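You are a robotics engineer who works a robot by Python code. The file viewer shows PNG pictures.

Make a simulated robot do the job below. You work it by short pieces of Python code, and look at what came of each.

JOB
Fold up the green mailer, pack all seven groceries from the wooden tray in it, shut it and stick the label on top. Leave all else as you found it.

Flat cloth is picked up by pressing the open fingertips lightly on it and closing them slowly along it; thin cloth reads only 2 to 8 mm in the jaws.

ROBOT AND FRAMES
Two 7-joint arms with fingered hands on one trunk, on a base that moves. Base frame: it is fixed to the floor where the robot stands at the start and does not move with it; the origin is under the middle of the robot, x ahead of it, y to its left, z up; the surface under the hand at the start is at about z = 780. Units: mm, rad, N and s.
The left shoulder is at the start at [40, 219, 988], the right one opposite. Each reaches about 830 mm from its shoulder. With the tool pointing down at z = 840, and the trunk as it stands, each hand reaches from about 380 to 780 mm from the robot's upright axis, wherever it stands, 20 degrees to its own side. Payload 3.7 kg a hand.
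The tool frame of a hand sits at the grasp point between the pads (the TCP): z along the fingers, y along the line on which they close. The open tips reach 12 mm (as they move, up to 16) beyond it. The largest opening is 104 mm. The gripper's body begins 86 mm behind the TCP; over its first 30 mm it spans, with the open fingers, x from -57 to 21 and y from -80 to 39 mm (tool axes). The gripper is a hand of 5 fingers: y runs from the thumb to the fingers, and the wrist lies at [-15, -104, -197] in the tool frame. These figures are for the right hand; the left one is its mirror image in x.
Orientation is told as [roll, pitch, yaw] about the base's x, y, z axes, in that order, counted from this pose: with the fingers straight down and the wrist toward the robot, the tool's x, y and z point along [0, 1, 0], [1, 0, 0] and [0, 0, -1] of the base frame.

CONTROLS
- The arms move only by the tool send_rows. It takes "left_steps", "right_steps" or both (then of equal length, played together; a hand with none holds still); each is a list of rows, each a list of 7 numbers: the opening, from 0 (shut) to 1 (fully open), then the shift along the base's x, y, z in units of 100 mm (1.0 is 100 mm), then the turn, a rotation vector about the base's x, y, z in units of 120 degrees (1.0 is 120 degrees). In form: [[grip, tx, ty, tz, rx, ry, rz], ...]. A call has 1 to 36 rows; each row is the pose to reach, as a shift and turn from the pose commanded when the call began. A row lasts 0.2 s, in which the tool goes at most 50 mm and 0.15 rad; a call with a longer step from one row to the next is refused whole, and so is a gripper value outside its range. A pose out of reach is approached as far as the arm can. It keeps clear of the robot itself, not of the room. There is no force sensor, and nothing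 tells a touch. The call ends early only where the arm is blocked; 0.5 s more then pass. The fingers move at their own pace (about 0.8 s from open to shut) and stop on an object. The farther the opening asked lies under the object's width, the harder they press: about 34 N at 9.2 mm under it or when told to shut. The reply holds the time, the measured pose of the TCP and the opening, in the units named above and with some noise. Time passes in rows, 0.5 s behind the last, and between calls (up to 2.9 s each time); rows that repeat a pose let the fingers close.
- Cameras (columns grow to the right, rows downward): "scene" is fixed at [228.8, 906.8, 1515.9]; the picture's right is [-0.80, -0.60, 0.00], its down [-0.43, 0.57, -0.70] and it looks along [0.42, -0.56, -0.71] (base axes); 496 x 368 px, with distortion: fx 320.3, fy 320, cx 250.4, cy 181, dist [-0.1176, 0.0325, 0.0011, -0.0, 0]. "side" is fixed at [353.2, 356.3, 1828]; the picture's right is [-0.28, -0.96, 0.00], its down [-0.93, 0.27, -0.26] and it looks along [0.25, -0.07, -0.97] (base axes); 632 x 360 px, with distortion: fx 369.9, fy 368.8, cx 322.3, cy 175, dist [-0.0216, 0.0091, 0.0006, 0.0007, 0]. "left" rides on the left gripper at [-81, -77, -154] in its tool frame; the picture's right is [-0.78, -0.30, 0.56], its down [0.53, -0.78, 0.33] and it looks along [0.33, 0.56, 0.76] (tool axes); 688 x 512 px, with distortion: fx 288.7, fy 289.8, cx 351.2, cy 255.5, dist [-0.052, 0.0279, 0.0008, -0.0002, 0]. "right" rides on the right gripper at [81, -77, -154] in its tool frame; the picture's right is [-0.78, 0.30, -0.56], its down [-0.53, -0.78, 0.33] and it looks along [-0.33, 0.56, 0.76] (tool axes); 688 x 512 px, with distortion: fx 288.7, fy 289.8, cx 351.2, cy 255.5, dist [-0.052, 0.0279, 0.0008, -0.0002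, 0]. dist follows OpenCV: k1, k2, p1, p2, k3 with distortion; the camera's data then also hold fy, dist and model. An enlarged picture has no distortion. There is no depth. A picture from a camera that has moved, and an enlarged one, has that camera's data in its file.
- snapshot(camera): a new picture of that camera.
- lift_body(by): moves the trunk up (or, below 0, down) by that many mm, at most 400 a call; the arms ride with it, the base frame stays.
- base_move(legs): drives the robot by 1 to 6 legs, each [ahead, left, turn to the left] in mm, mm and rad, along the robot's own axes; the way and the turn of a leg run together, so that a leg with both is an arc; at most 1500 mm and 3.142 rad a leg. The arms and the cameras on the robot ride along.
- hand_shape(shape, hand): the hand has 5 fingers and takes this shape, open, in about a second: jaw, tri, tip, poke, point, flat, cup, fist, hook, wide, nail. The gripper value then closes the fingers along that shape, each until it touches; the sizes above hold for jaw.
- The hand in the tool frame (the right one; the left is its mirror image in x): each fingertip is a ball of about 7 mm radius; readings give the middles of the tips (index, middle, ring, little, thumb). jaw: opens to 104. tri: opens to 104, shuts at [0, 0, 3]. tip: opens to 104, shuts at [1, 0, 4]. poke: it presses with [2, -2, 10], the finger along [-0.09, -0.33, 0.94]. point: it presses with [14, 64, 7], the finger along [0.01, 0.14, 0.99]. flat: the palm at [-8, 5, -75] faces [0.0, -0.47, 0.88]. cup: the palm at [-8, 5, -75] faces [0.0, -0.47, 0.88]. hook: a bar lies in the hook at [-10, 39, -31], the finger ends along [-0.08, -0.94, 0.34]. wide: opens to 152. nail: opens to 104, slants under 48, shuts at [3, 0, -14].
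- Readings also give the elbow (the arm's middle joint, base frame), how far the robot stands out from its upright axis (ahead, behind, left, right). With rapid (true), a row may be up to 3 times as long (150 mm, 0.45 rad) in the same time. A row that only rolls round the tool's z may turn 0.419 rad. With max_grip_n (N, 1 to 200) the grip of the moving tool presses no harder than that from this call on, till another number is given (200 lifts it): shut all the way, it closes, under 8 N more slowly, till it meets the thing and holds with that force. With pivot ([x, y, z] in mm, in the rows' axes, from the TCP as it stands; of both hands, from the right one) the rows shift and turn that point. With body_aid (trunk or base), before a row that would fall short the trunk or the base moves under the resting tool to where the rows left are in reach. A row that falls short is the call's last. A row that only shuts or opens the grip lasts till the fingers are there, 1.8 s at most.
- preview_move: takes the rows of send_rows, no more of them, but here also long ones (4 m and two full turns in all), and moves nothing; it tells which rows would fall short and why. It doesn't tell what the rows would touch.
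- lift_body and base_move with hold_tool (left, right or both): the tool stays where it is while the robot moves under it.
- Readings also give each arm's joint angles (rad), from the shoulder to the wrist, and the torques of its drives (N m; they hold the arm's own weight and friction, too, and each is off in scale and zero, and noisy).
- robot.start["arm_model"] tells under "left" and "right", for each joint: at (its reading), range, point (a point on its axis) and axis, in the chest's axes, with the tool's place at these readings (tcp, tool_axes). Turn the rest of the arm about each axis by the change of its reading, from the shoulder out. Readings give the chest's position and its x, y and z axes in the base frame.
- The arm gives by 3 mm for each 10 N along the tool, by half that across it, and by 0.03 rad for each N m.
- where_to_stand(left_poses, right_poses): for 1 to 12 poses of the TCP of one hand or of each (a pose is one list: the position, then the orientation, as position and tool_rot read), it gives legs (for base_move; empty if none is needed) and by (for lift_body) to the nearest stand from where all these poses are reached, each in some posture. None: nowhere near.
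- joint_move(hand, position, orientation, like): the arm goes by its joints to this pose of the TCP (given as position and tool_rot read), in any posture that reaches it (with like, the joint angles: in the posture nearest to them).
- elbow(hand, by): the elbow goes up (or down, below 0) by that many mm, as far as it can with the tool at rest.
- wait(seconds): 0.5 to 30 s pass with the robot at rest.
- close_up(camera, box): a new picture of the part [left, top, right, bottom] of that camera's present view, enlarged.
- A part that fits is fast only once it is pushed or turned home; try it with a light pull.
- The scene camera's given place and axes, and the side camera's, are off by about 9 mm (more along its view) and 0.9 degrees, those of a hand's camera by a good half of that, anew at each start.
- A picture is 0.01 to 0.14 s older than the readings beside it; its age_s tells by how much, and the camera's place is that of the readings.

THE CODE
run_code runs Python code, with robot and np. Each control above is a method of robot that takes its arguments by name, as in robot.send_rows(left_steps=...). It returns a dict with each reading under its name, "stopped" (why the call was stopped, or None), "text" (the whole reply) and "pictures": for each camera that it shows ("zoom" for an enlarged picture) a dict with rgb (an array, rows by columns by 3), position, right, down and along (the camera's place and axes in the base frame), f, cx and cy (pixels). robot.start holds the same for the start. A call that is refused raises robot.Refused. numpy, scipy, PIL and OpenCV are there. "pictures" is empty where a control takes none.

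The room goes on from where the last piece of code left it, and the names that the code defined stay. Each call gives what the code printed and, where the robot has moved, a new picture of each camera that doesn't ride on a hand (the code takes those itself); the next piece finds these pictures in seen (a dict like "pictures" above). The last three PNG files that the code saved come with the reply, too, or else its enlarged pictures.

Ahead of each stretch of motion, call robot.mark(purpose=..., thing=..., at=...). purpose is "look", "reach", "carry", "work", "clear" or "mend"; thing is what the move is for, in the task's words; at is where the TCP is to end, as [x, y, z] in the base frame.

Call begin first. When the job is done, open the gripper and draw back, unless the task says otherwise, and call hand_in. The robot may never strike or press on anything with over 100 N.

Request:
begin()

```text
The code runs in /workdir/runs/start0.
time: 0.0
left_position: [393.4, 442.9, 939.3]
left_tool_rot: [-0.003, 0.0, 0.001]
left_grip_width: 103.4
left_shape: jaw
left_fingertips: [[-5.5, 58.0, 3.2], [11.6, 59.3, 4.2], [28.5, 60.0, 0.0], [43.6, 56.7, -18.9], [-0.5, -58.9, 2.1]]
left_joint angles: [0.387, 1.407, 0.29, 1.955, 1.431, -1.656, 0.333]
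left_joint torques: [5.57, 10.3, 6.63, 0.49, -0.26, 0.68, 0.01]
left_elbow: [75.2, 533.3, 951.0]
right_position: [419.9, 73.8, 916.8]
right_tool_rot: [-0.002, 0.0, 0.0]
right_grip_width: 103.7
right_shape: jaw
right_fingertips: [[6.4, 57.5, 2.9], [-11.6, 59.3, 4.6], [-28.4, 59.2, 0.1], [-42.5, 56.7, -19.0], [-0.1, -59.2, 2.1]]
right_joint angles: [1.965, 0.117, -1.534, 1.808, -1.812, 1.634, -1.463]
right_joint torques: [13.49, 1.69, 5.64, -1.82, -0.84, -0.07, 0.08]
right_elbow: [334.5, -237.2, 1108.1]
trunk travel left (down, up): [-225.0, 246.0]
robot x, y, heading: [-2.0, 1.1, -0.001]
stands out: [496.0, 428.0, 601.0, 288.0]
chest position: [0.5, 2.2, 987.9]
chest axes: [[1.0, 0.0, -0.0007], [0.0, 1.0, -0.0023], [0.0007, 0.0023, 1.0]]
at 0 s; pictures: scene, side
```

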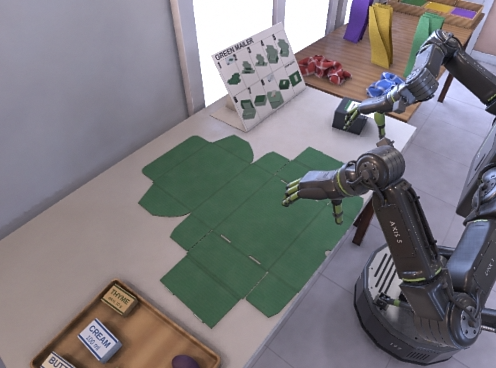

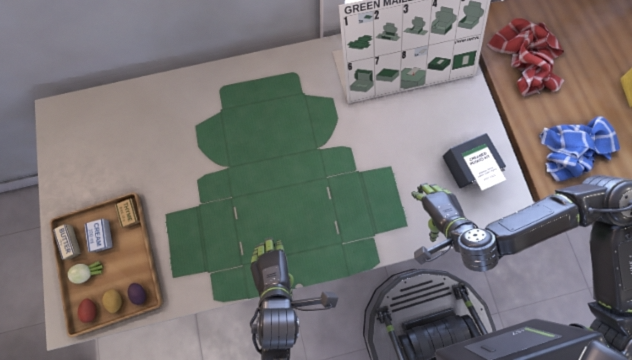

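```python
from PIL import Image
import json
def save(p,name,scale=1):
    im=Image.fromarray(np.asarray(p['rgb']).astype('uint8'))
    if scale!=1: im=im.resize((int(im.width*scale),int(im.height*scale)),Image.LANCZOS)
    im.save(name); return name
print({k:(v if k not in('pictures',) else None) for k,v in robot.start.items() if k!='text'})
for k,p in robot.start['pictures'].items(): print(k,{a:b for a,b in p.items() if a!='rgb'})
r=robot.close_up(camera='side',box=[330,0,500,110]); print(r['text']); p=r['pictures']['zoom']; print({a:b for a,b in p.items() if a!='rgb'}, p['rgb'].shape); save(p,'a.png')
r=robot.close_up(camera='scene',box=[200,15,320,135]); save(r['pictures']['zoom'],'b.png')
r=robot.close_up(camera='side',box=[150,60,420,320]); save(r['pictures']['zoom'],'c.png')
```

```text
{'stopped': None, 'time': 0.0, 'left_position': [393.4, 442.9, 939.3], 'left_tool_rot': [-0.003, 0.0, 0.001], 'left_grip_width': 103.4, 'left_shape': 'jaw', 'left_fingertips': [[-5.5, 58.0, 3.2], [11.6, 59.3, 4.2], [28.5, 60.0, 0.0], [43.6, 56.7, -18.9], [-0.5, -58.9, 2.1]], 'left_joint angles': [0.387, 1.407, 0.29, 1.955, 1.431, -1.656, 0.333], 'left_joint torques': [5.57, 10.3, 6.63, 0.49, -0.26, 0.68, 0.01], 'left_elbow': [75.2, 533.3, 951.0], 'right_position': [419.9, 73.8, 916.8], 'right_tool_rot': [-0.002, 0.0, 0.0], 'right_grip_width': 103.7, 'right_shape': 'jaw', 'right_fingertips': [[6.4, 57.5, 2.9], [-11.6, 59.3, 4.6], [-28.4, 59.2, 0.1], [-42.5, 56.7, -19.0], [-0.1, -59.2, 2.1]], 'right_joint angles': [1.965, 0.117, -1.534, 1.808, -1.812, 1.634, -1.463], 'right_joint torques': [13.49, 1.69, 5.64, -1.82, -0.84, -0.07, 0.08], 'right_elbow': [334.5, -237.2, 1108.1], 'trunk travel left (down, up)': [-225.0, 246.0], 'robot x, y, heading': [-2.0, 1.1, -0.001], 'stands out': [496.0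, 428.0, 601.0, 288.0], 'chest position': [0.5, 2.2, 987.9], 'chest axes': [[1.0, 0.0, -0.0007], [0.0, 1.0, -0.0023], [0.0007, 0.0023, 1.0]], 'pictures': None, 'arm_model': {'left': {'at': [0.38676, 1.40604, 0.28972, 1.95547, 1.43204, -1.65562, 0.33371], 'range': [[-1.15192, 2.96706], [-0.40143, 2.56563], [-2.56563, 2.56563], [0.03491, 2.51327], [-2.86234, 2.86234], [-2.00713, 2.00713], [-3.00197, 3.00197]], 'point': [[39.3, 148.3, 1.0], [39.3, 216.8, 1.1], [45.2, 310.7, -13.1], [74.6, 530.8, -33.9], [147.3, 518.6, 27.4], [286.7, 453.3, 153.6], [319.9, 453.5, 109.7]], 'axis': [[0.0, -1.0, -0.0023], [0.9259, -0.0009, 0.3778], [-0.062, -0.9868, 0.1496], [0.6216, -0.1555, -0.7677], [-0.7005, 0.3281, -0.6337], [-0.261, -0.9443, -0.2004], [-0.6024, -0.0029, 0.7982]], 'slides': [False, False, False, False, False, False, False], 'tcp': [391.3, 439.0, -43.7], 'tool_axes': [[-0.0004, 1.0, 0.0033], [1.0, 0.0004, 0.0007], [0.0007, 0.0033, -1.0]]}, 'right': {'at': [1.96507, 0.11729, -1.53467, 1.80834, -1.81235, 1.6338, -1.46206], 'range': [[-1.15192, 2.96706], [-0.40143, 2.56563], [-2.56563, 2.56563], [0.03491, 2.51327], [-2.86234, 2.86234], [-2.00713, 2.00713], [-3.00197, 3.00197]], 'point': [[39.3, -152.9, 0.3], [39.3, -221.4, 0.1], [126.6, -232.7, 36.4], [332.0, -239.0, 122.9], [338.6, -143.6, 129.6], [313.8, 53.9, 127.3], [347.0, 54.1, 83.4]], 'axis': [[0.0, -1.0, -0.0023], [0.3848, 0.0022, -0.923], [0.9167, -0.1179, 0.3819], [-0.3885, -0.0381, 0.9207], [-0.1243, 0.9922, -0.0114], [-0.7935, -0.1063, -0.5991], [0.6023, 0.0029, -0.7983]], 'slides': [False, False, False, False, False, False, False], 'tcp': [418.4, 69.6, -69.8], 'tool_axes': [[0.0, 1.0, 0.0037], [1.0, 0.0, 0.0006], [0.0006, 0.0037, -1.0]]}}}
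scene {'position': array([ 228.8,  906.8, 1515.9]), 'right': array([-0.7978, -0.603 ,  0.    ]), 'down': array([-0.4301,  0.569 , -0.7009]), 'along': array([ 0.4226, -0.5592, -0.7133]), 'f': 320.3, 'cx': 250.4, 'cy': 181.0, 'fy': 320.0, 'dist': array([-0.1176,  0.0325,  0.0011, -0.    ,  0.    ]), 'model': 'radial', 'age_s': 0.131}
right {'position': array([ 342.7,  156. , 1069.5]), 'right': array([ 0.2949, -0.7758,  0.5578]), 'down': array([-0.777 , -0.5345, -0.3325]), 'along': array([ 0.5562, -0.3354, -0.7604]), 'f': 288.7, 'cx': 351.2, 'cy': 255.5, 'fy': 289.8, 'dist': array([-0.052 ,  0.0279,  0.0008, -0.0002,  0.    ]), 'model': 'radial', 'age_s': 0.016}
left {'position': array([ 315.2,  361.4, 1094.7]), 'right': array([-0.2934, -0.7771, -0.5568]), 'down': array([-0.778 ,  0.5326, -0.3332]), 'along': array([ 0.5555,  0.3354, -0.7609]), 'f': 288.7, 'cx': 351.2, 'cy': 255.5, 'fy': 289.8, 'dist': array([-0.052 ,  0.0279,  0.0008, -0.0002,  0.    ]), 'model': 'radial', 'age_s': 0.043}
side {'position': array([ 353.2,  356.3, 1828. ]), 'right': array([-0.2779, -0.9606,  0.    ]), 'down': array([-0.9281,  0.2686, -0.2578]), 'along': array([ 0.2476, -0.0716, -0.9662]), 'f': 369.9, 'cx': 322.3, 'cy': 175.0, 'fy': 368.8, 'dist': array([-0.0216,  0.0091,  0.0006,  0.0007,  0.    ]), 'model': 'radial', 'age_s': 0.129}
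3.20 times; it has an f, cx and cy of its own
{'position': array([ 353.2,  356.3, 1828. ]), 'right': array([-0.2779, -0.9606,  0.    ]), 'down': array([-0.9281,  0.2686, -0.2578]), 'along': array([ 0.2476, -0.0716, -0.9662]), 'f': 1182.5, 'cx': 17.4, 'cy': 566.0, 'age_s': 0.129} (357, 632, 3)
at 0 s; pictures: a.png, b.png, c.png
```

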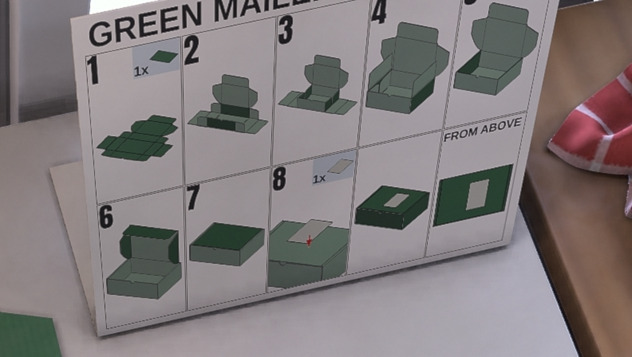

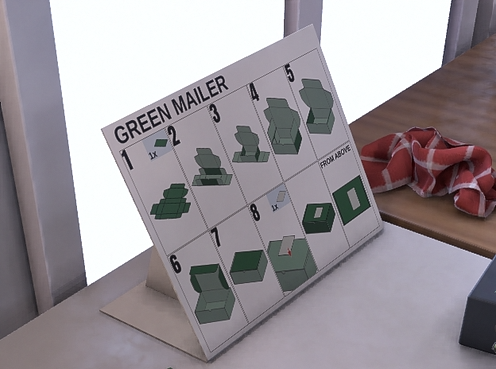

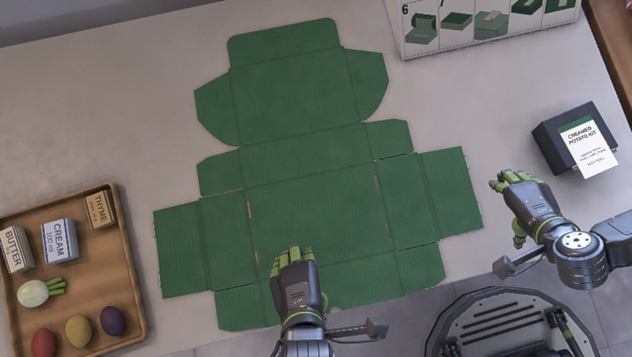

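```python
def zoom(cam,box,name,scale=1):
    r=robot.close_up(camera=cam,box=box); p=r['pictures']['zoom']; save(p,name,scale); return p
zoom('side',[340,10,410,60],'a.png',2)
zoom('side',[395,0,485,52],'b.png',2)
zoom('side',[342,50,432,102],'c.png',2)
```

```text
at 0 s; pictures: a.png, b.png, c.png
```

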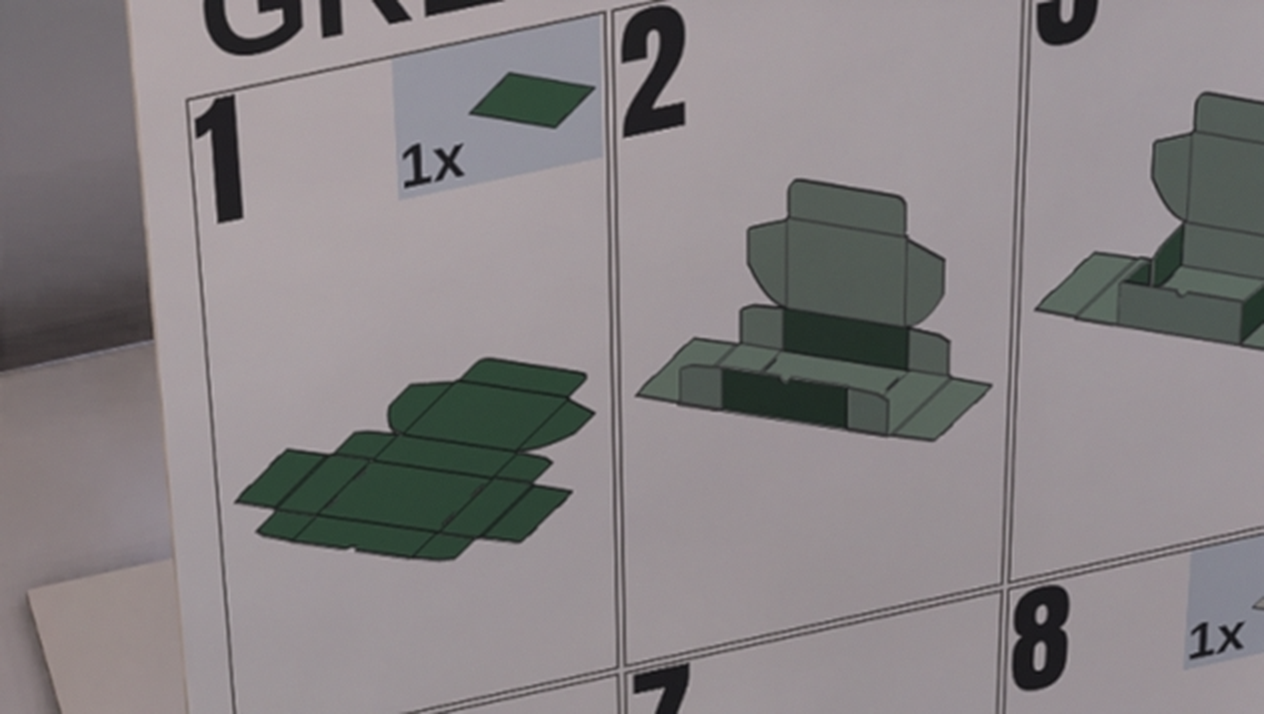

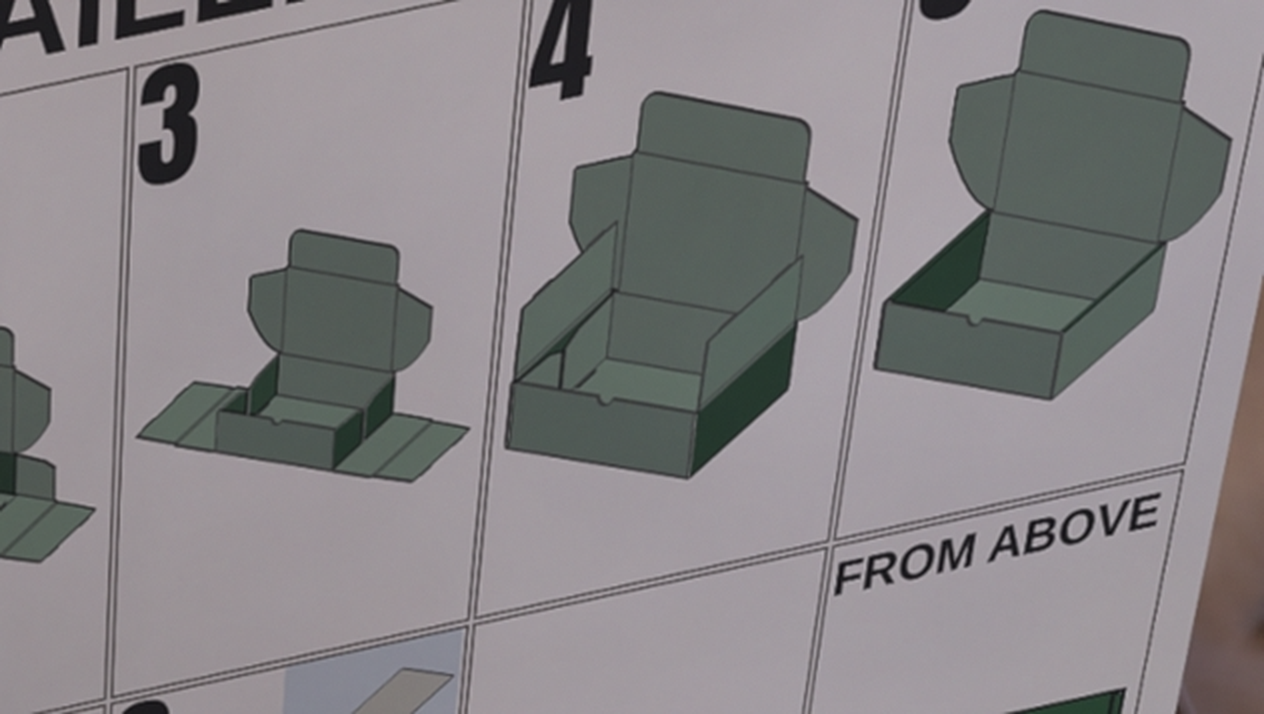

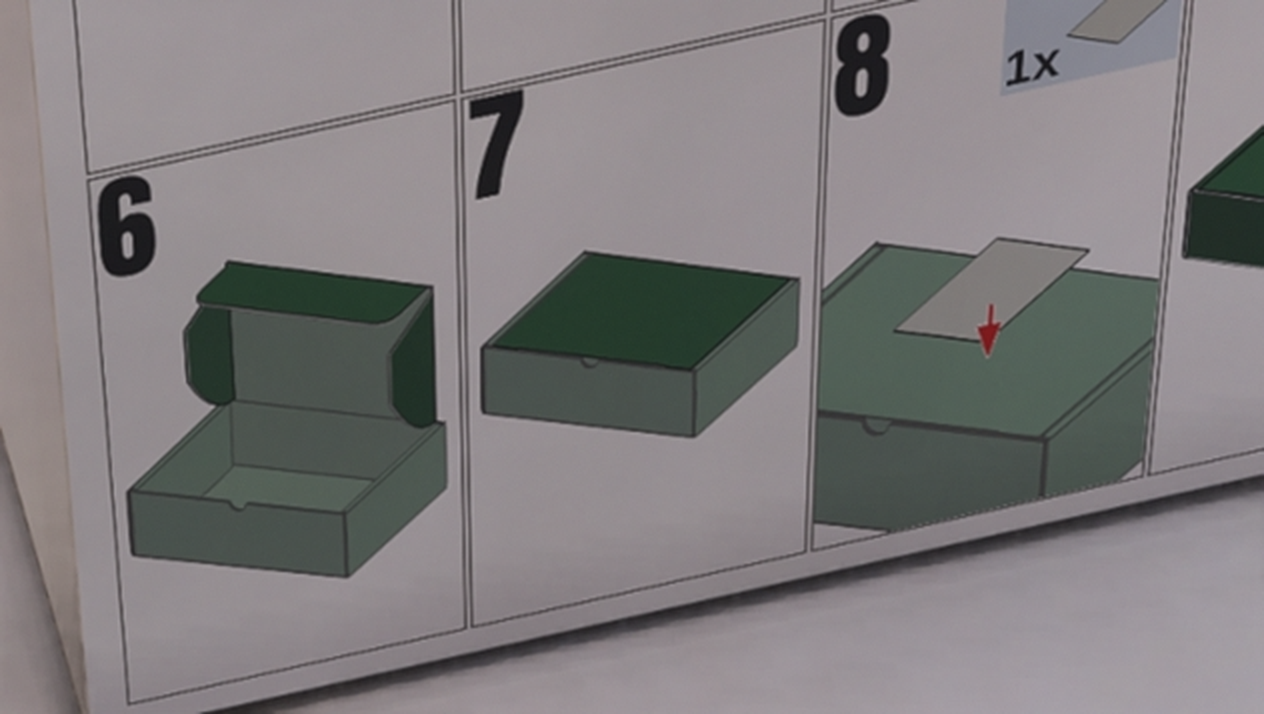

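```python
def snap(cam,name=None,scale=1):
    r=robot.snapshot(camera=cam); p=r['pictures'][cam]
    if name: save(p,name,scale)
    return p
L0=snap('left','a.png',1.6);R0=snap('right','b.png',1.6)
zoom('side',[420,30,490,85],'c.png',2)
```

```text
at 0 s; pictures: a.png, b.png, c.png
```

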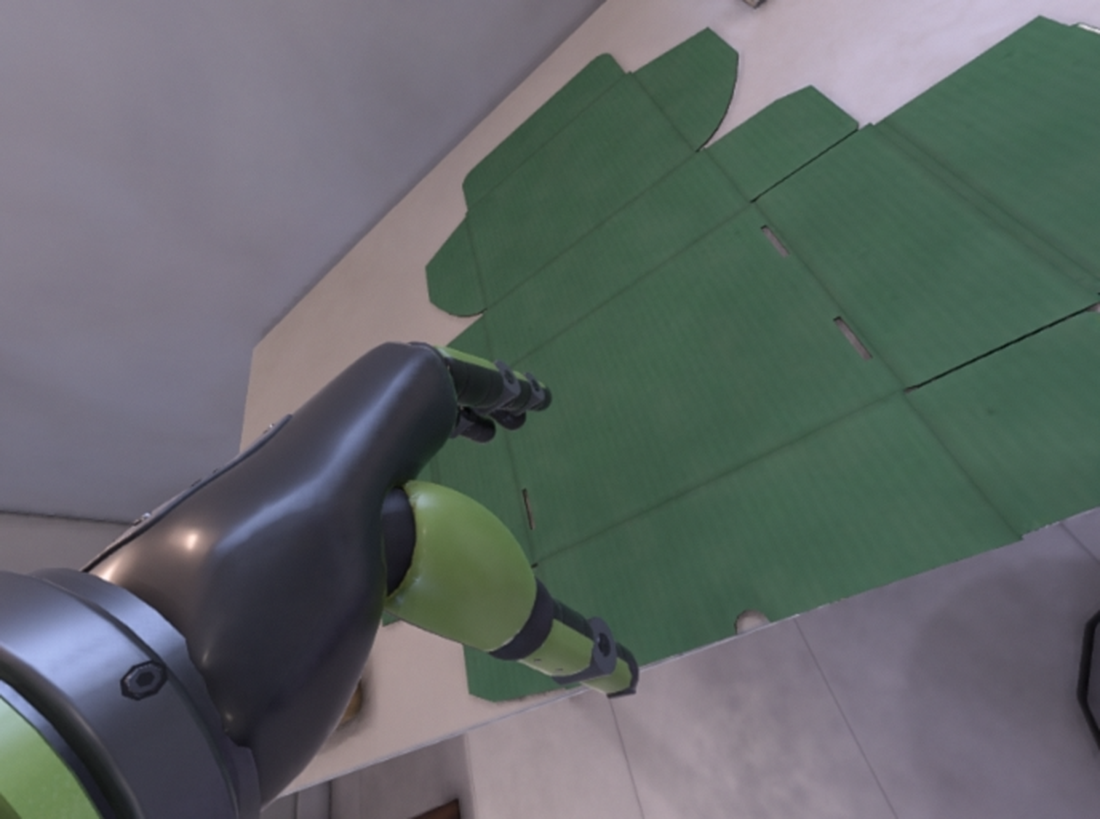

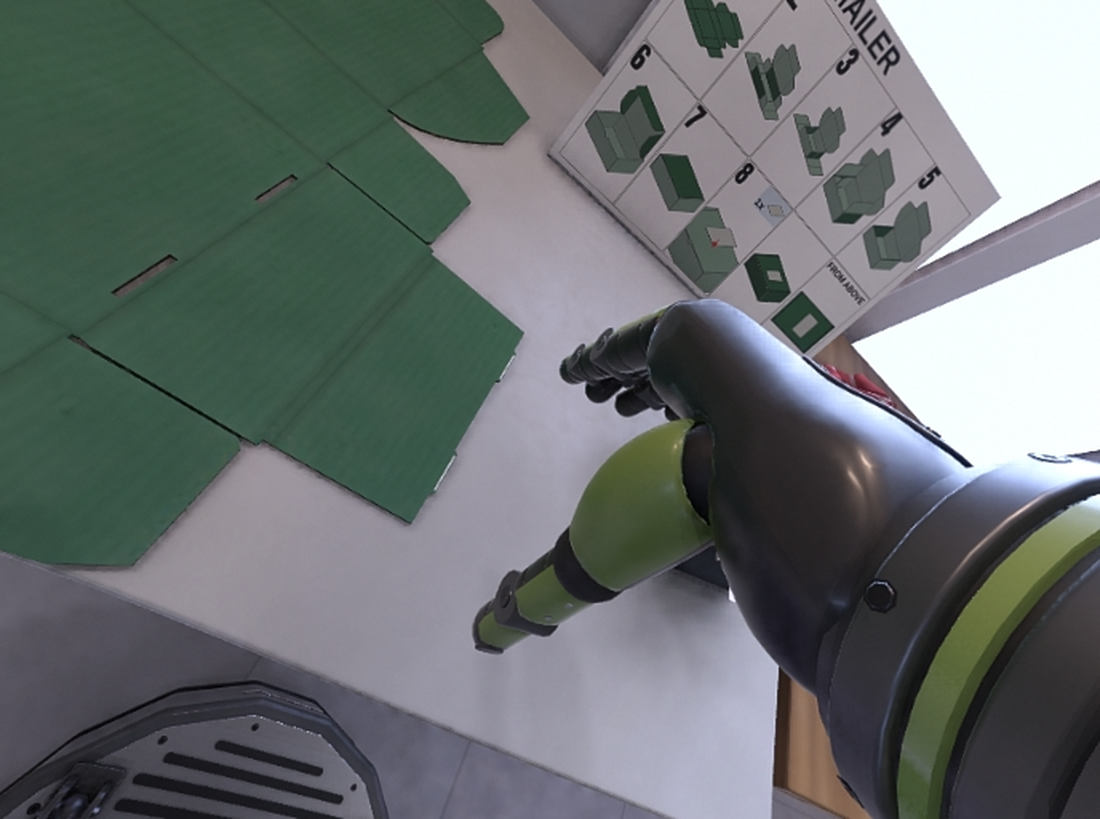

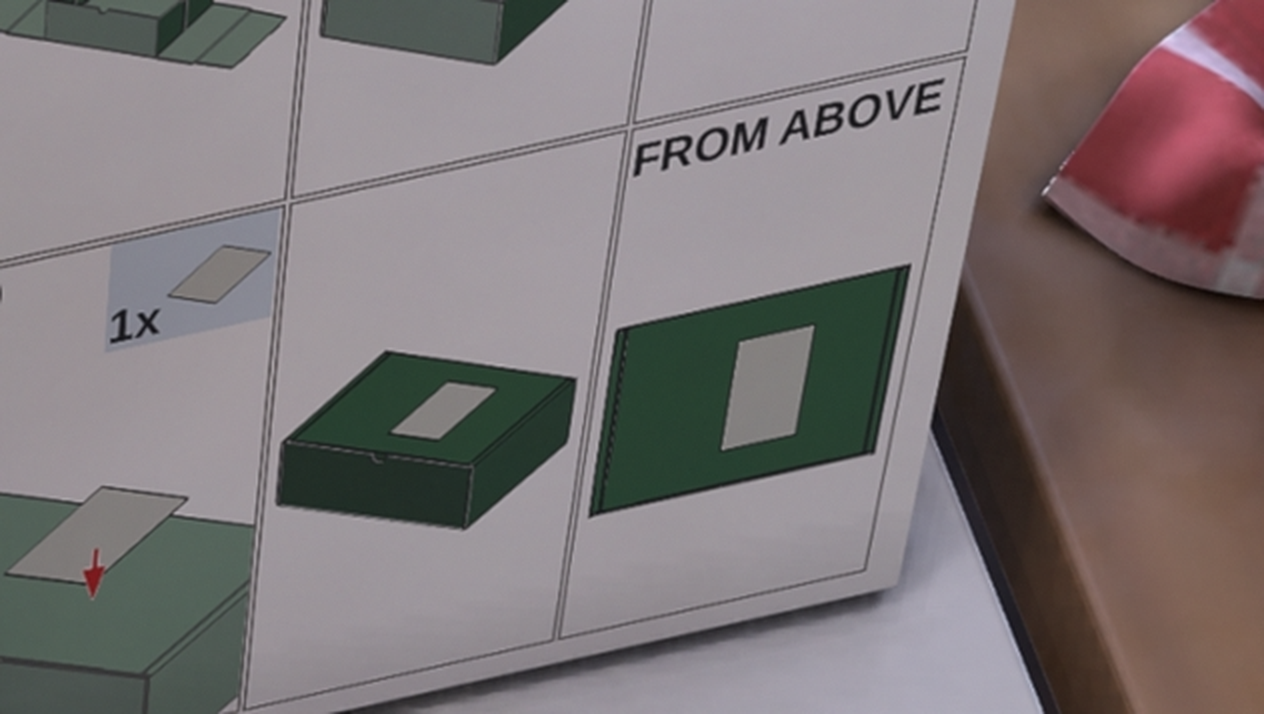

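```python
import cv2
from scipy.spatial.transform import Rotation as Rot
def K(p): return np.array([[p['f'],0,p['cx']],[0,p.get('fy',p['f']),p['cy']],[0,0,1.]])
def Dd(p): return np.array(p.get('dist',np.zeros(5)),float)
def Rc(p):
    R=np.array([p['right'],p['down'],p['along']],float)
    u,s,vt=np.linalg.svd(R); return u@vt
def proj(p,X):
    X=np.atleast_2d(np.array(X,float)); c=(X-p['position'])@Rc(p).T
    x=c[:,0]/c[:,2]; y=c[:,1]/c[:,2]; k1,k2,p1,p2,k3=Dd(p); r2=x*x+y*y
    f=1+k1*r2+k2*r2*r2+k3*r2**3
    xd=x*f+2*p1*x*y+p2*(r2+2*x*x); yd=y*f+p1*(r2+2*y*y)+2*p2*x*y
    uv=np.stack([p['f']*xd+p['cx'],p.get('fy',p['f'])*yd+p['cy']],1)
    uv[c[:,2]<1]=-1e4
    return uv
def ray(p,uv):
    uv=np.atleast_2d(np.array(uv,float))
    n=cv2.undistortPointsIter(uv.reshape(-1,1,2),K(p),Dd(p),None,None,(3,50,1e-9)).reshape(-1,2)
    d=np.c_[n,np.ones(len(n))]@Rc(p); return d/np.linalg.norm(d,axis=1,keepdims=True)
def hit(p,uv,z):
    d=ray(p,uv); t=(z-p['position'][2])/d[:,2]; return p['position']+d*t[:,None]
def tri(obs):
    A=np.zeros((3,3));b=np.zeros(3)
    for p,uv in obs:
        d=ray(p,uv)[0]; M=np.eye(3)-np.outer(d,d); A+=M; b+=M@p['position']
    X=np.linalg.solve(A,b)
    e=[np.linalg.norm(np.cross(X-p['position'],ray(p,uv)[0])) for p,uv in obs]
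    return X,np.round(e,1)
def ortho(p,x0,x1,y0,y1,z,s=1.0,grid=50,name=None):
    xs=np.arange(x1,x0,-1/s); ys=np.arange(y1,y0,-1/s)
    YY,XX=np.meshgrid(ys,xs)
    uv=proj(p,np.c_[XX.ravel(),YY.ravel(),np.full(XX.size,z)]).reshape(len(xs),len(ys),2).astype('float32')
    im=cv2.remap(np.ascontiguousarray(p['rgb']),uv[...,0],uv[...,1],cv2.INTER_CUBIC)
    if grid:
        ov=im.copy()
        for x in range(int(np.ceil(x0/grid))*grid,int(x1)+1,grid):
            r=int(round((x1-x)*s)); cv2.line(ov,(0,r),(im.shape[1],r),(255,255,0),1); cv2.putText(im,str(x),(2,r-2),0,0.4,(255,0,0),1)
        for y in range(int(np.ceil(y0/grid))*grid,int(y1)+1,grid):
            c=int(round((y1-y)*s)); cv2.line(ov,(c,0),(c,im.shape[0]),(255,255,0),1); cv2.putText(im,str(y),(c+2,12),0,0.4,(255,0,0),1)
        im=cv2.addWeighted(im,0.8,ov,0.2,0)
    if name: Image.fromarray(im).save(name)
    return im
Z1=robot.close_up(camera='side',box=[150,60,420,320])['pictures']['zoom']
_=ortho(Z1,300,1000,-100,1050,780,1.1,name='a.png')
_=ortho(L0,300,1000,-100,1050,780,1.1,name='b.png')
_=ortho(R0,300,1000,-100,1050,780,1.1,name='c.png')
```

```text
at 0 s; pictures: a.png, b.png, c.png
```

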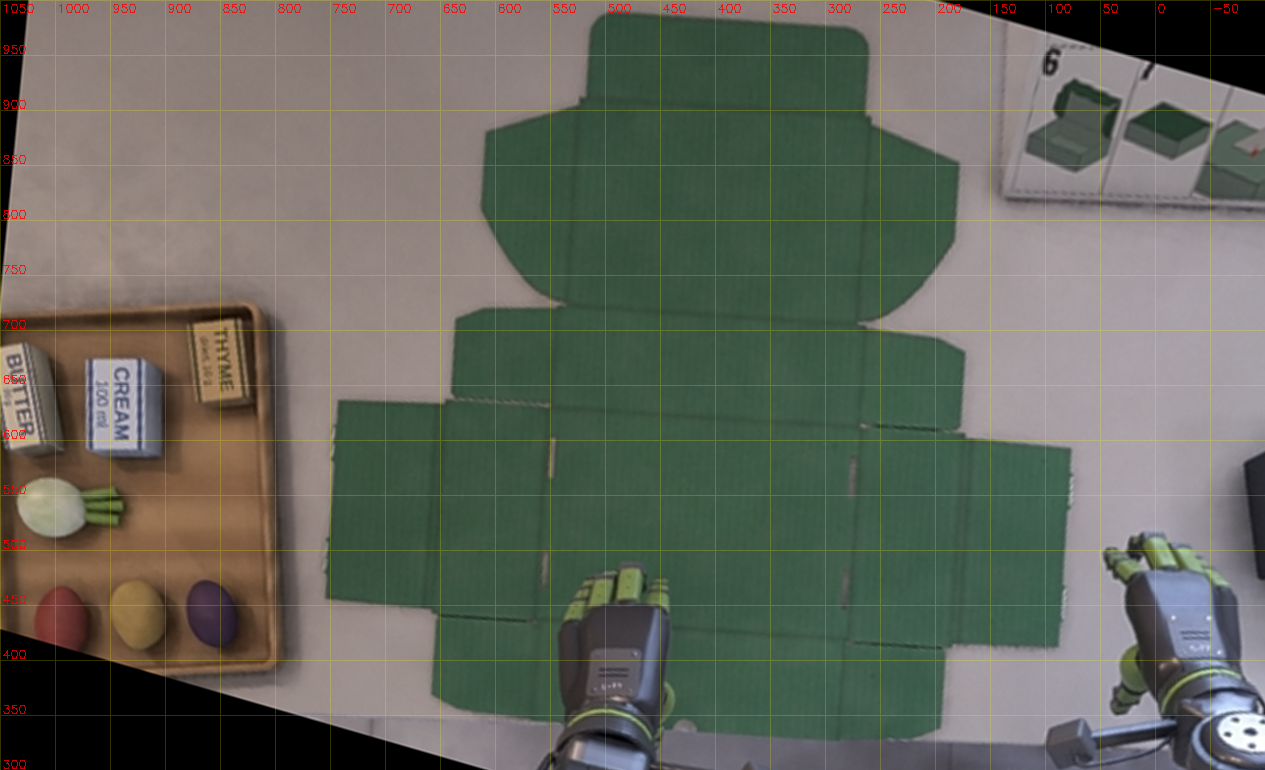

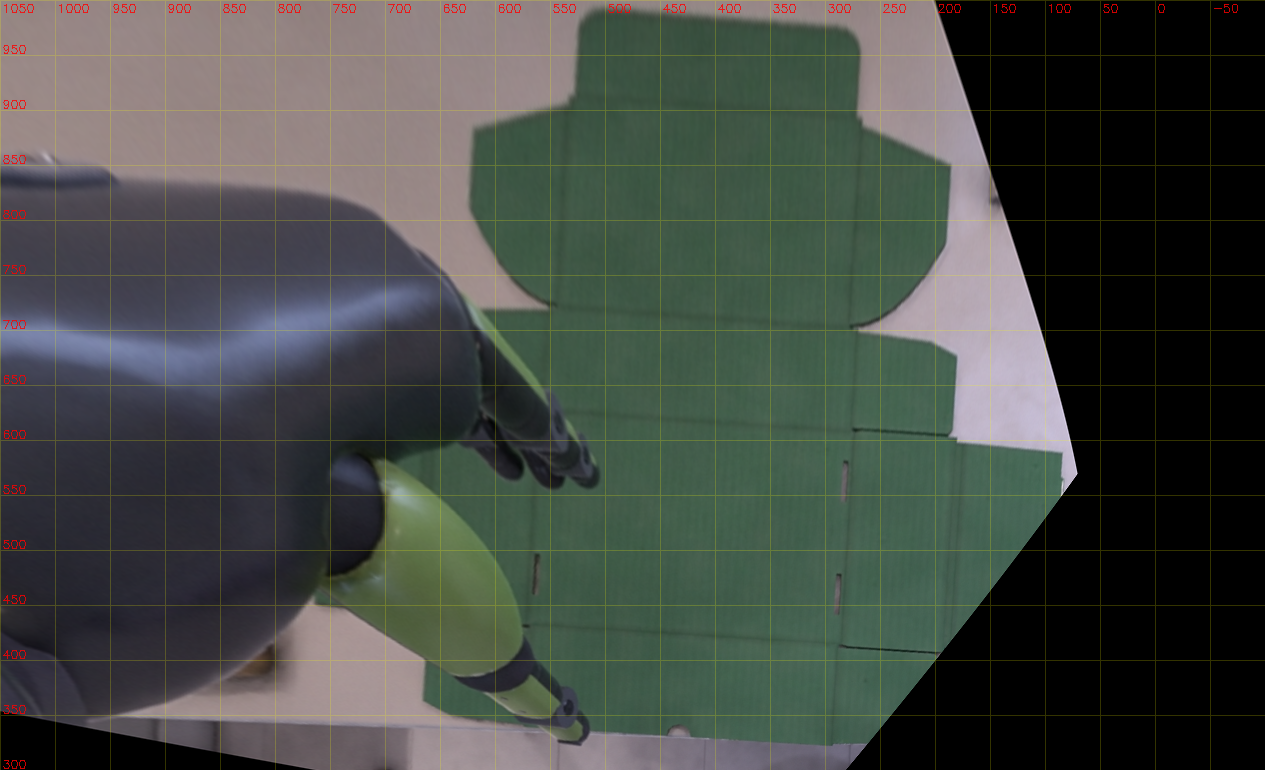

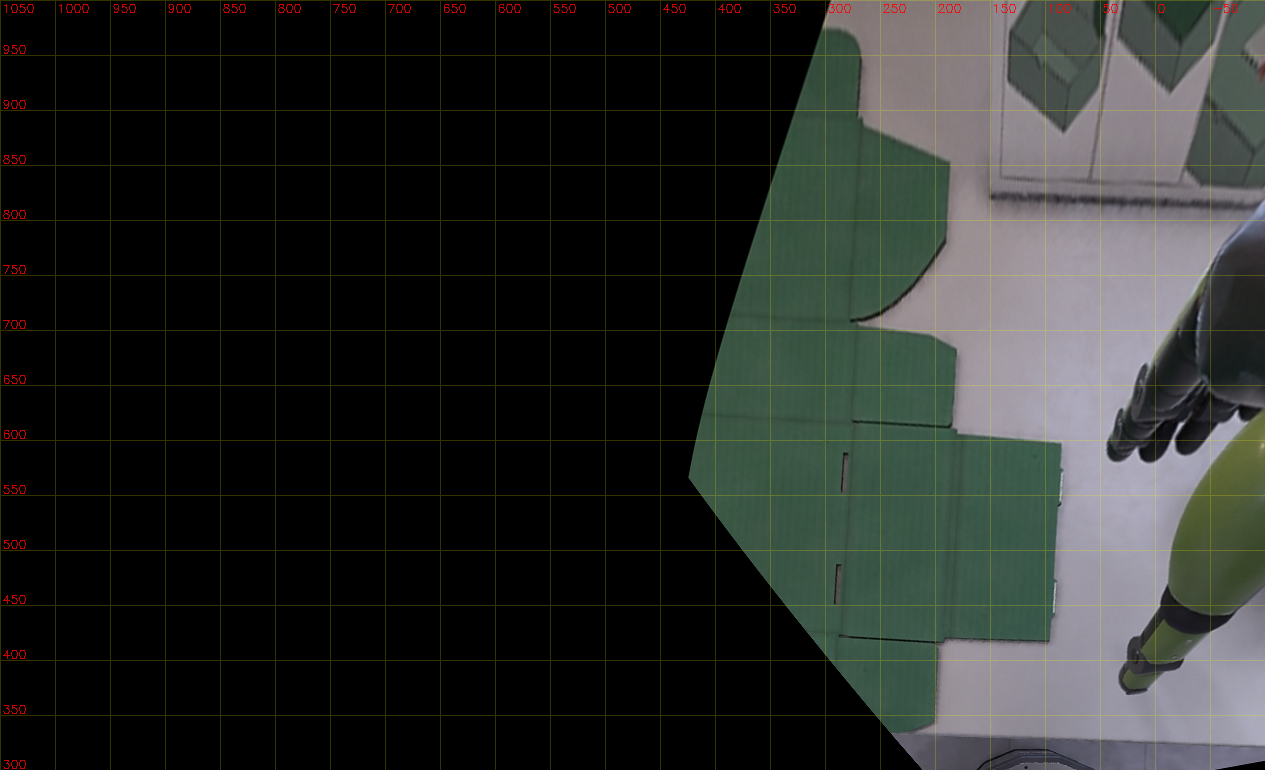

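```python
ZT=zoom('side',[35,185,185,345],'a.png',2)
ZL=zoom('side',[425,120,530,205],'b.png',2)
ZL2=zoom('scene',[300,70,410,155],'c.png',2)
```

```text
at 0 s; pictures: a.png, b.png, c.png
```

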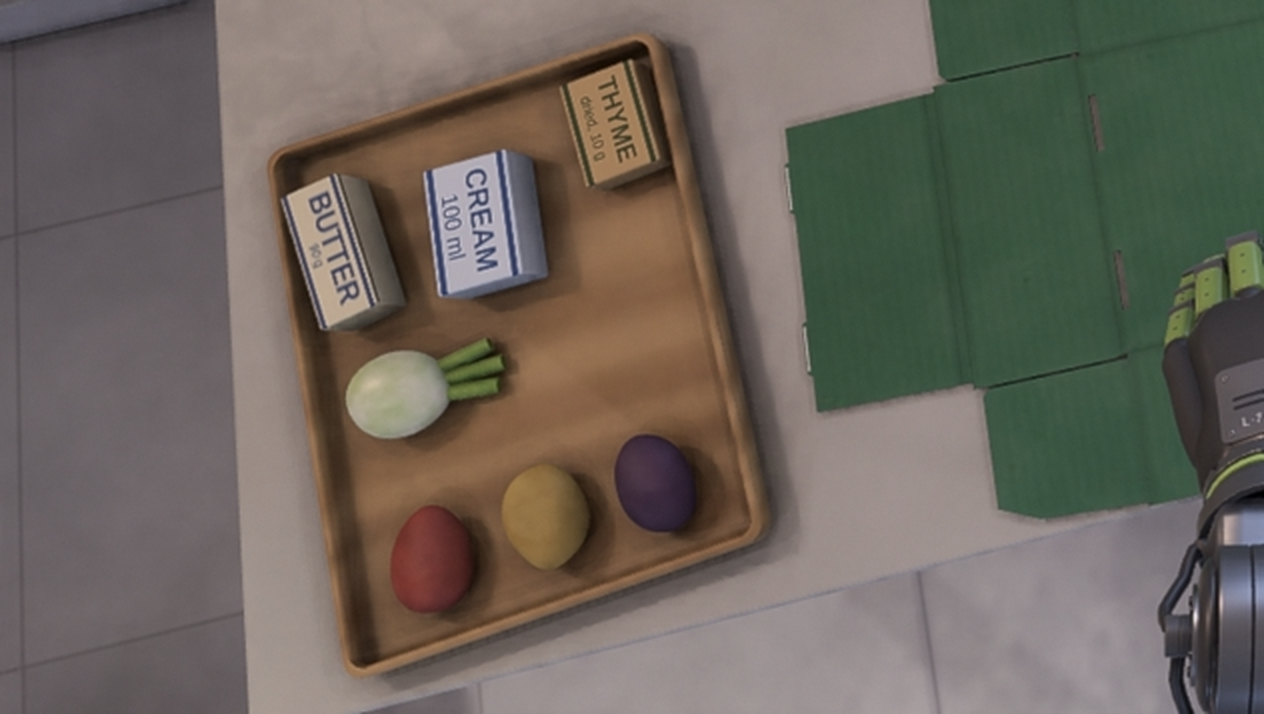

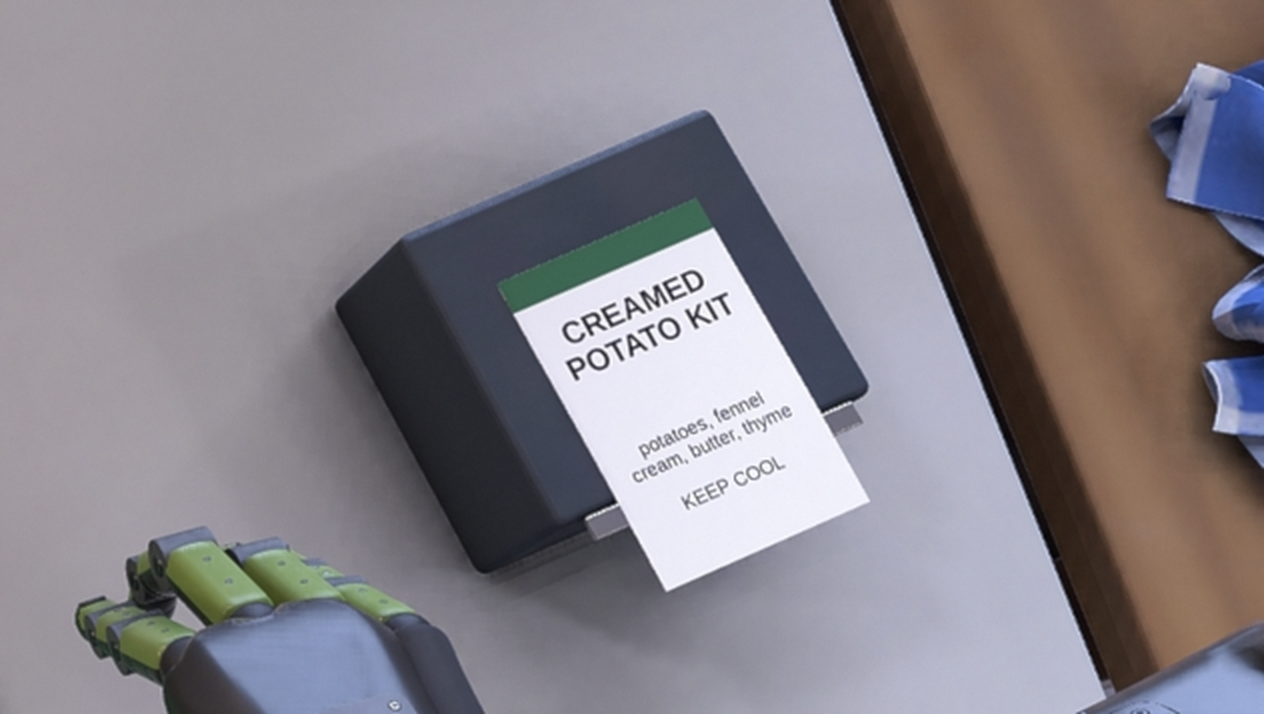

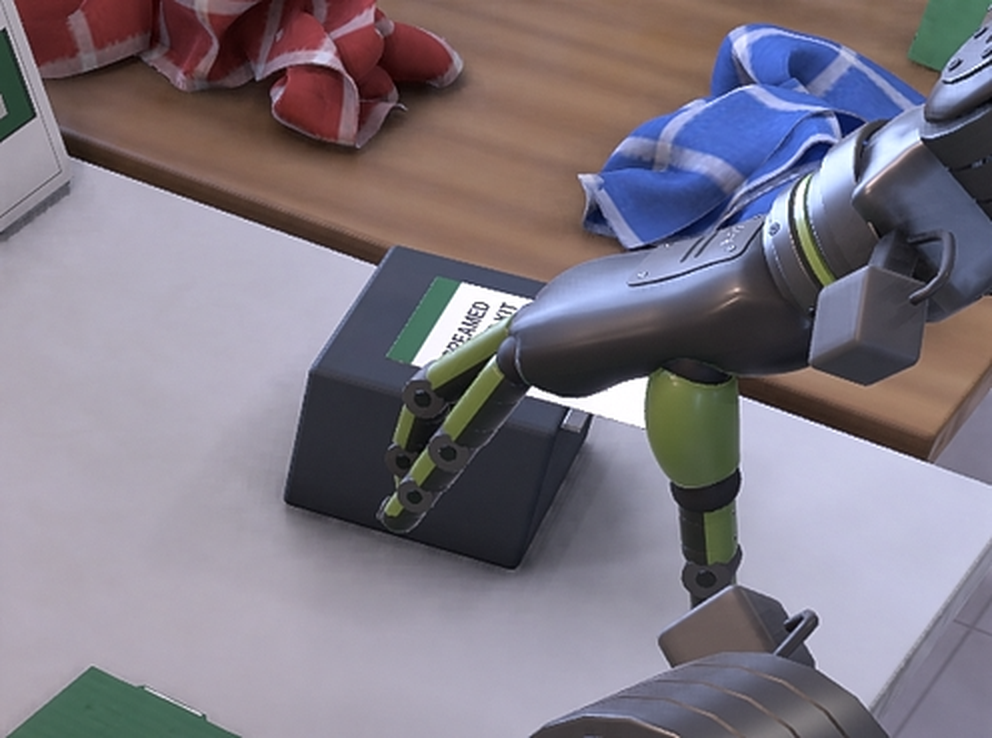

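```python
z1=zoom('right',[230,180,350,340],'a.png',1.7)
z2=zoom('right',[20,80,220,300],'b.png',1.7)
z3=zoom('scene',[130,125,370,340],'c.png',2.4)
```

```text
at 0 s; pictures: a.png, b.png, c.png
```

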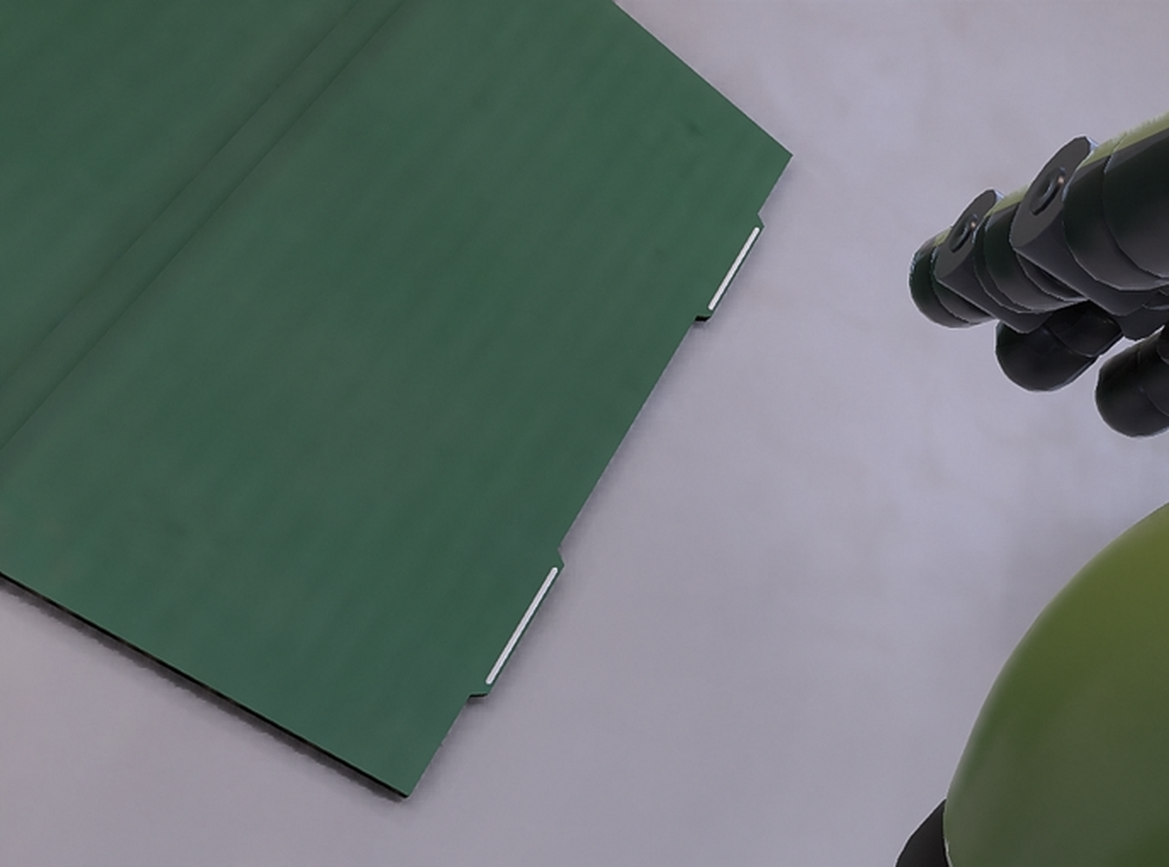

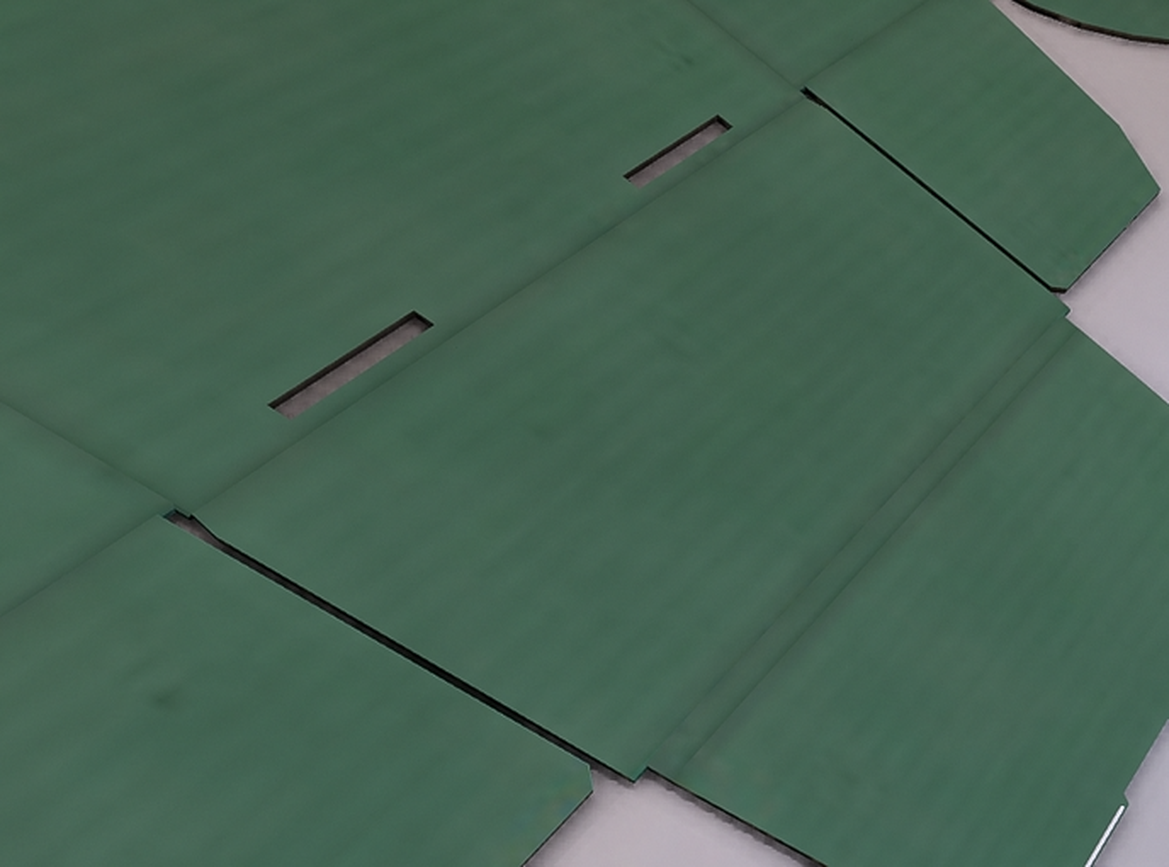

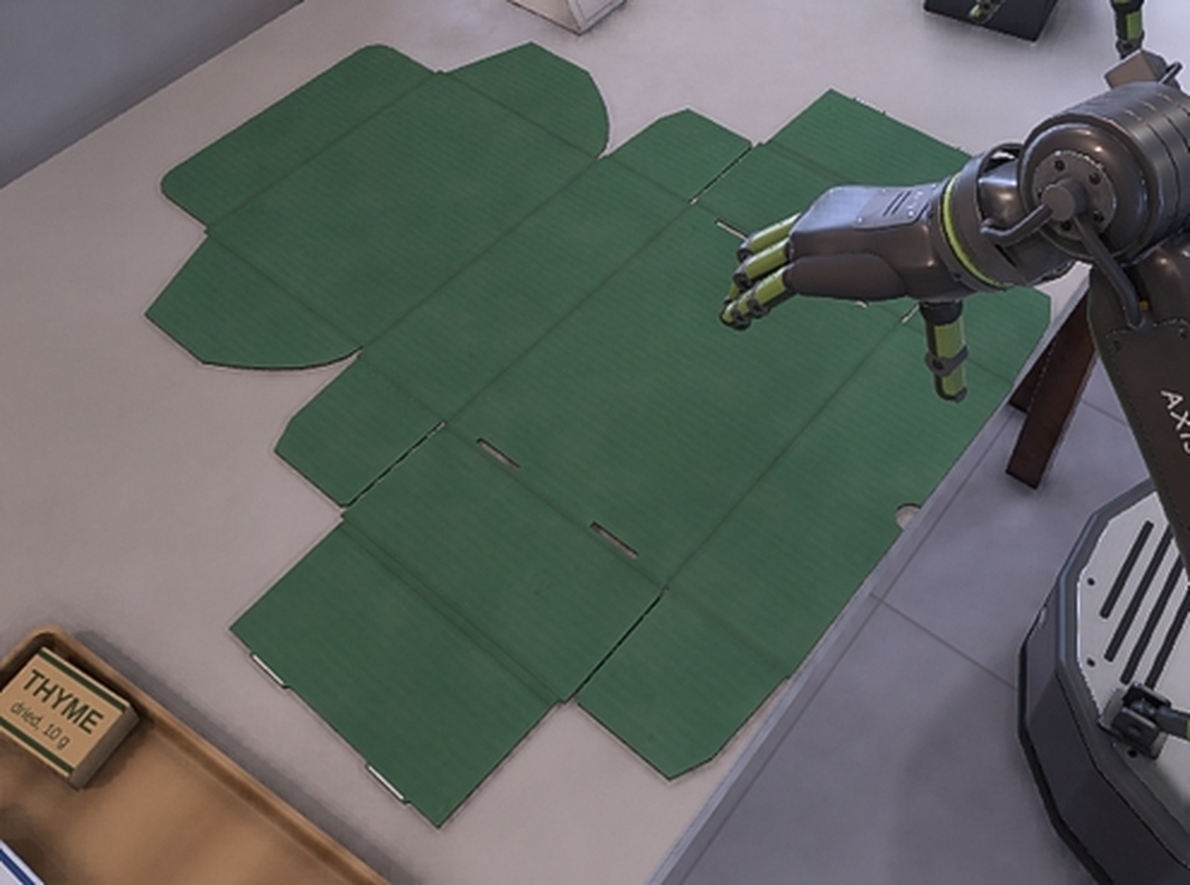

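```python
SZ={'side':(632,360),'scene':(496,368),'left':(688,512),'right':(688,512)}
def mosaic(cam,x0,x1,y0,y1,z,s,zf=4.0):
    base=snap(cam); W,H=SZ[cam]
    xs=np.arange(x1,x0,-1/s); ys=np.arange(y1,y0,-1/s)
    YY,XX=np.meshgrid(ys,xs); P=np.c_[XX.ravel(),YY.ravel(),np.full(XX.size,z)]
    uv=proj(base,P); out=np.zeros((len(P),3),'uint8'); done=np.zeros(len(P),bool); tiles=[]
    tw,th=W/zf,H/zf
    for u in np.arange(0,W-1,tw*0.85):
        for v in np.arange(0,H-1,th*0.85):
            u0=min(u,W-tw); v0=min(v,H-th)
            m=(uv[:,0]>=u0)&(uv[:,0]<u0+tw)&(uv[:,1]>=v0)&(uv[:,1]<v0+th)&~done
            if m.sum()<50: continue
            p=robot.close_up(camera=cam,box=[int(u0),int(v0),int(u0+tw),int(v0+th)])['pictures']['zoom']; tiles.append(p)
            q=proj(p,P); h,w=p['rgb'].shape[:2]
            ok=(q[:,0]>1)&(q[:,0]<w-2)&(q[:,1]>1)&(q[:,1]<h-2)&~done
            qq=q.reshape(len(xs),len(ys),2).astype('float32')
            im=cv2.remap(np.ascontiguousarray(p['rgb']),qq[...,0],qq[...,1],cv2.INTER_CUBIC).reshape(-1,3)
            out[ok]=im[ok]; done|=ok
    return out.reshape(len(xs),len(ys),3),tiles
import time; t=time.time()
MS,TS=mosaic('side',300,1010,50,800,780,2,5); print(len(TS),time.time()-t)
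MC,TC=mosaic('scene',300,1010,50,800,780,2,5); print(len(TC),time.time()-t)
ML,TL=mosaic('left',300,1010,50,800,780,2,3); print(len(TL),time.time()-t)
MR,TR=mosaic('right',300,1010,50,800,780,2,3); print(len(TR),time.time()-t)
Image.fromarray(MS).save('a.png');Image.fromarray(MC).save('b.png');Image.fromarray(ML).save('c.png')
```

```text
16 27.631645679473877
18 53.48260855674744
14 73.21785640716553
8 92.9282295703888
at 0 s; pictures: a.png, b.png, c.png
```

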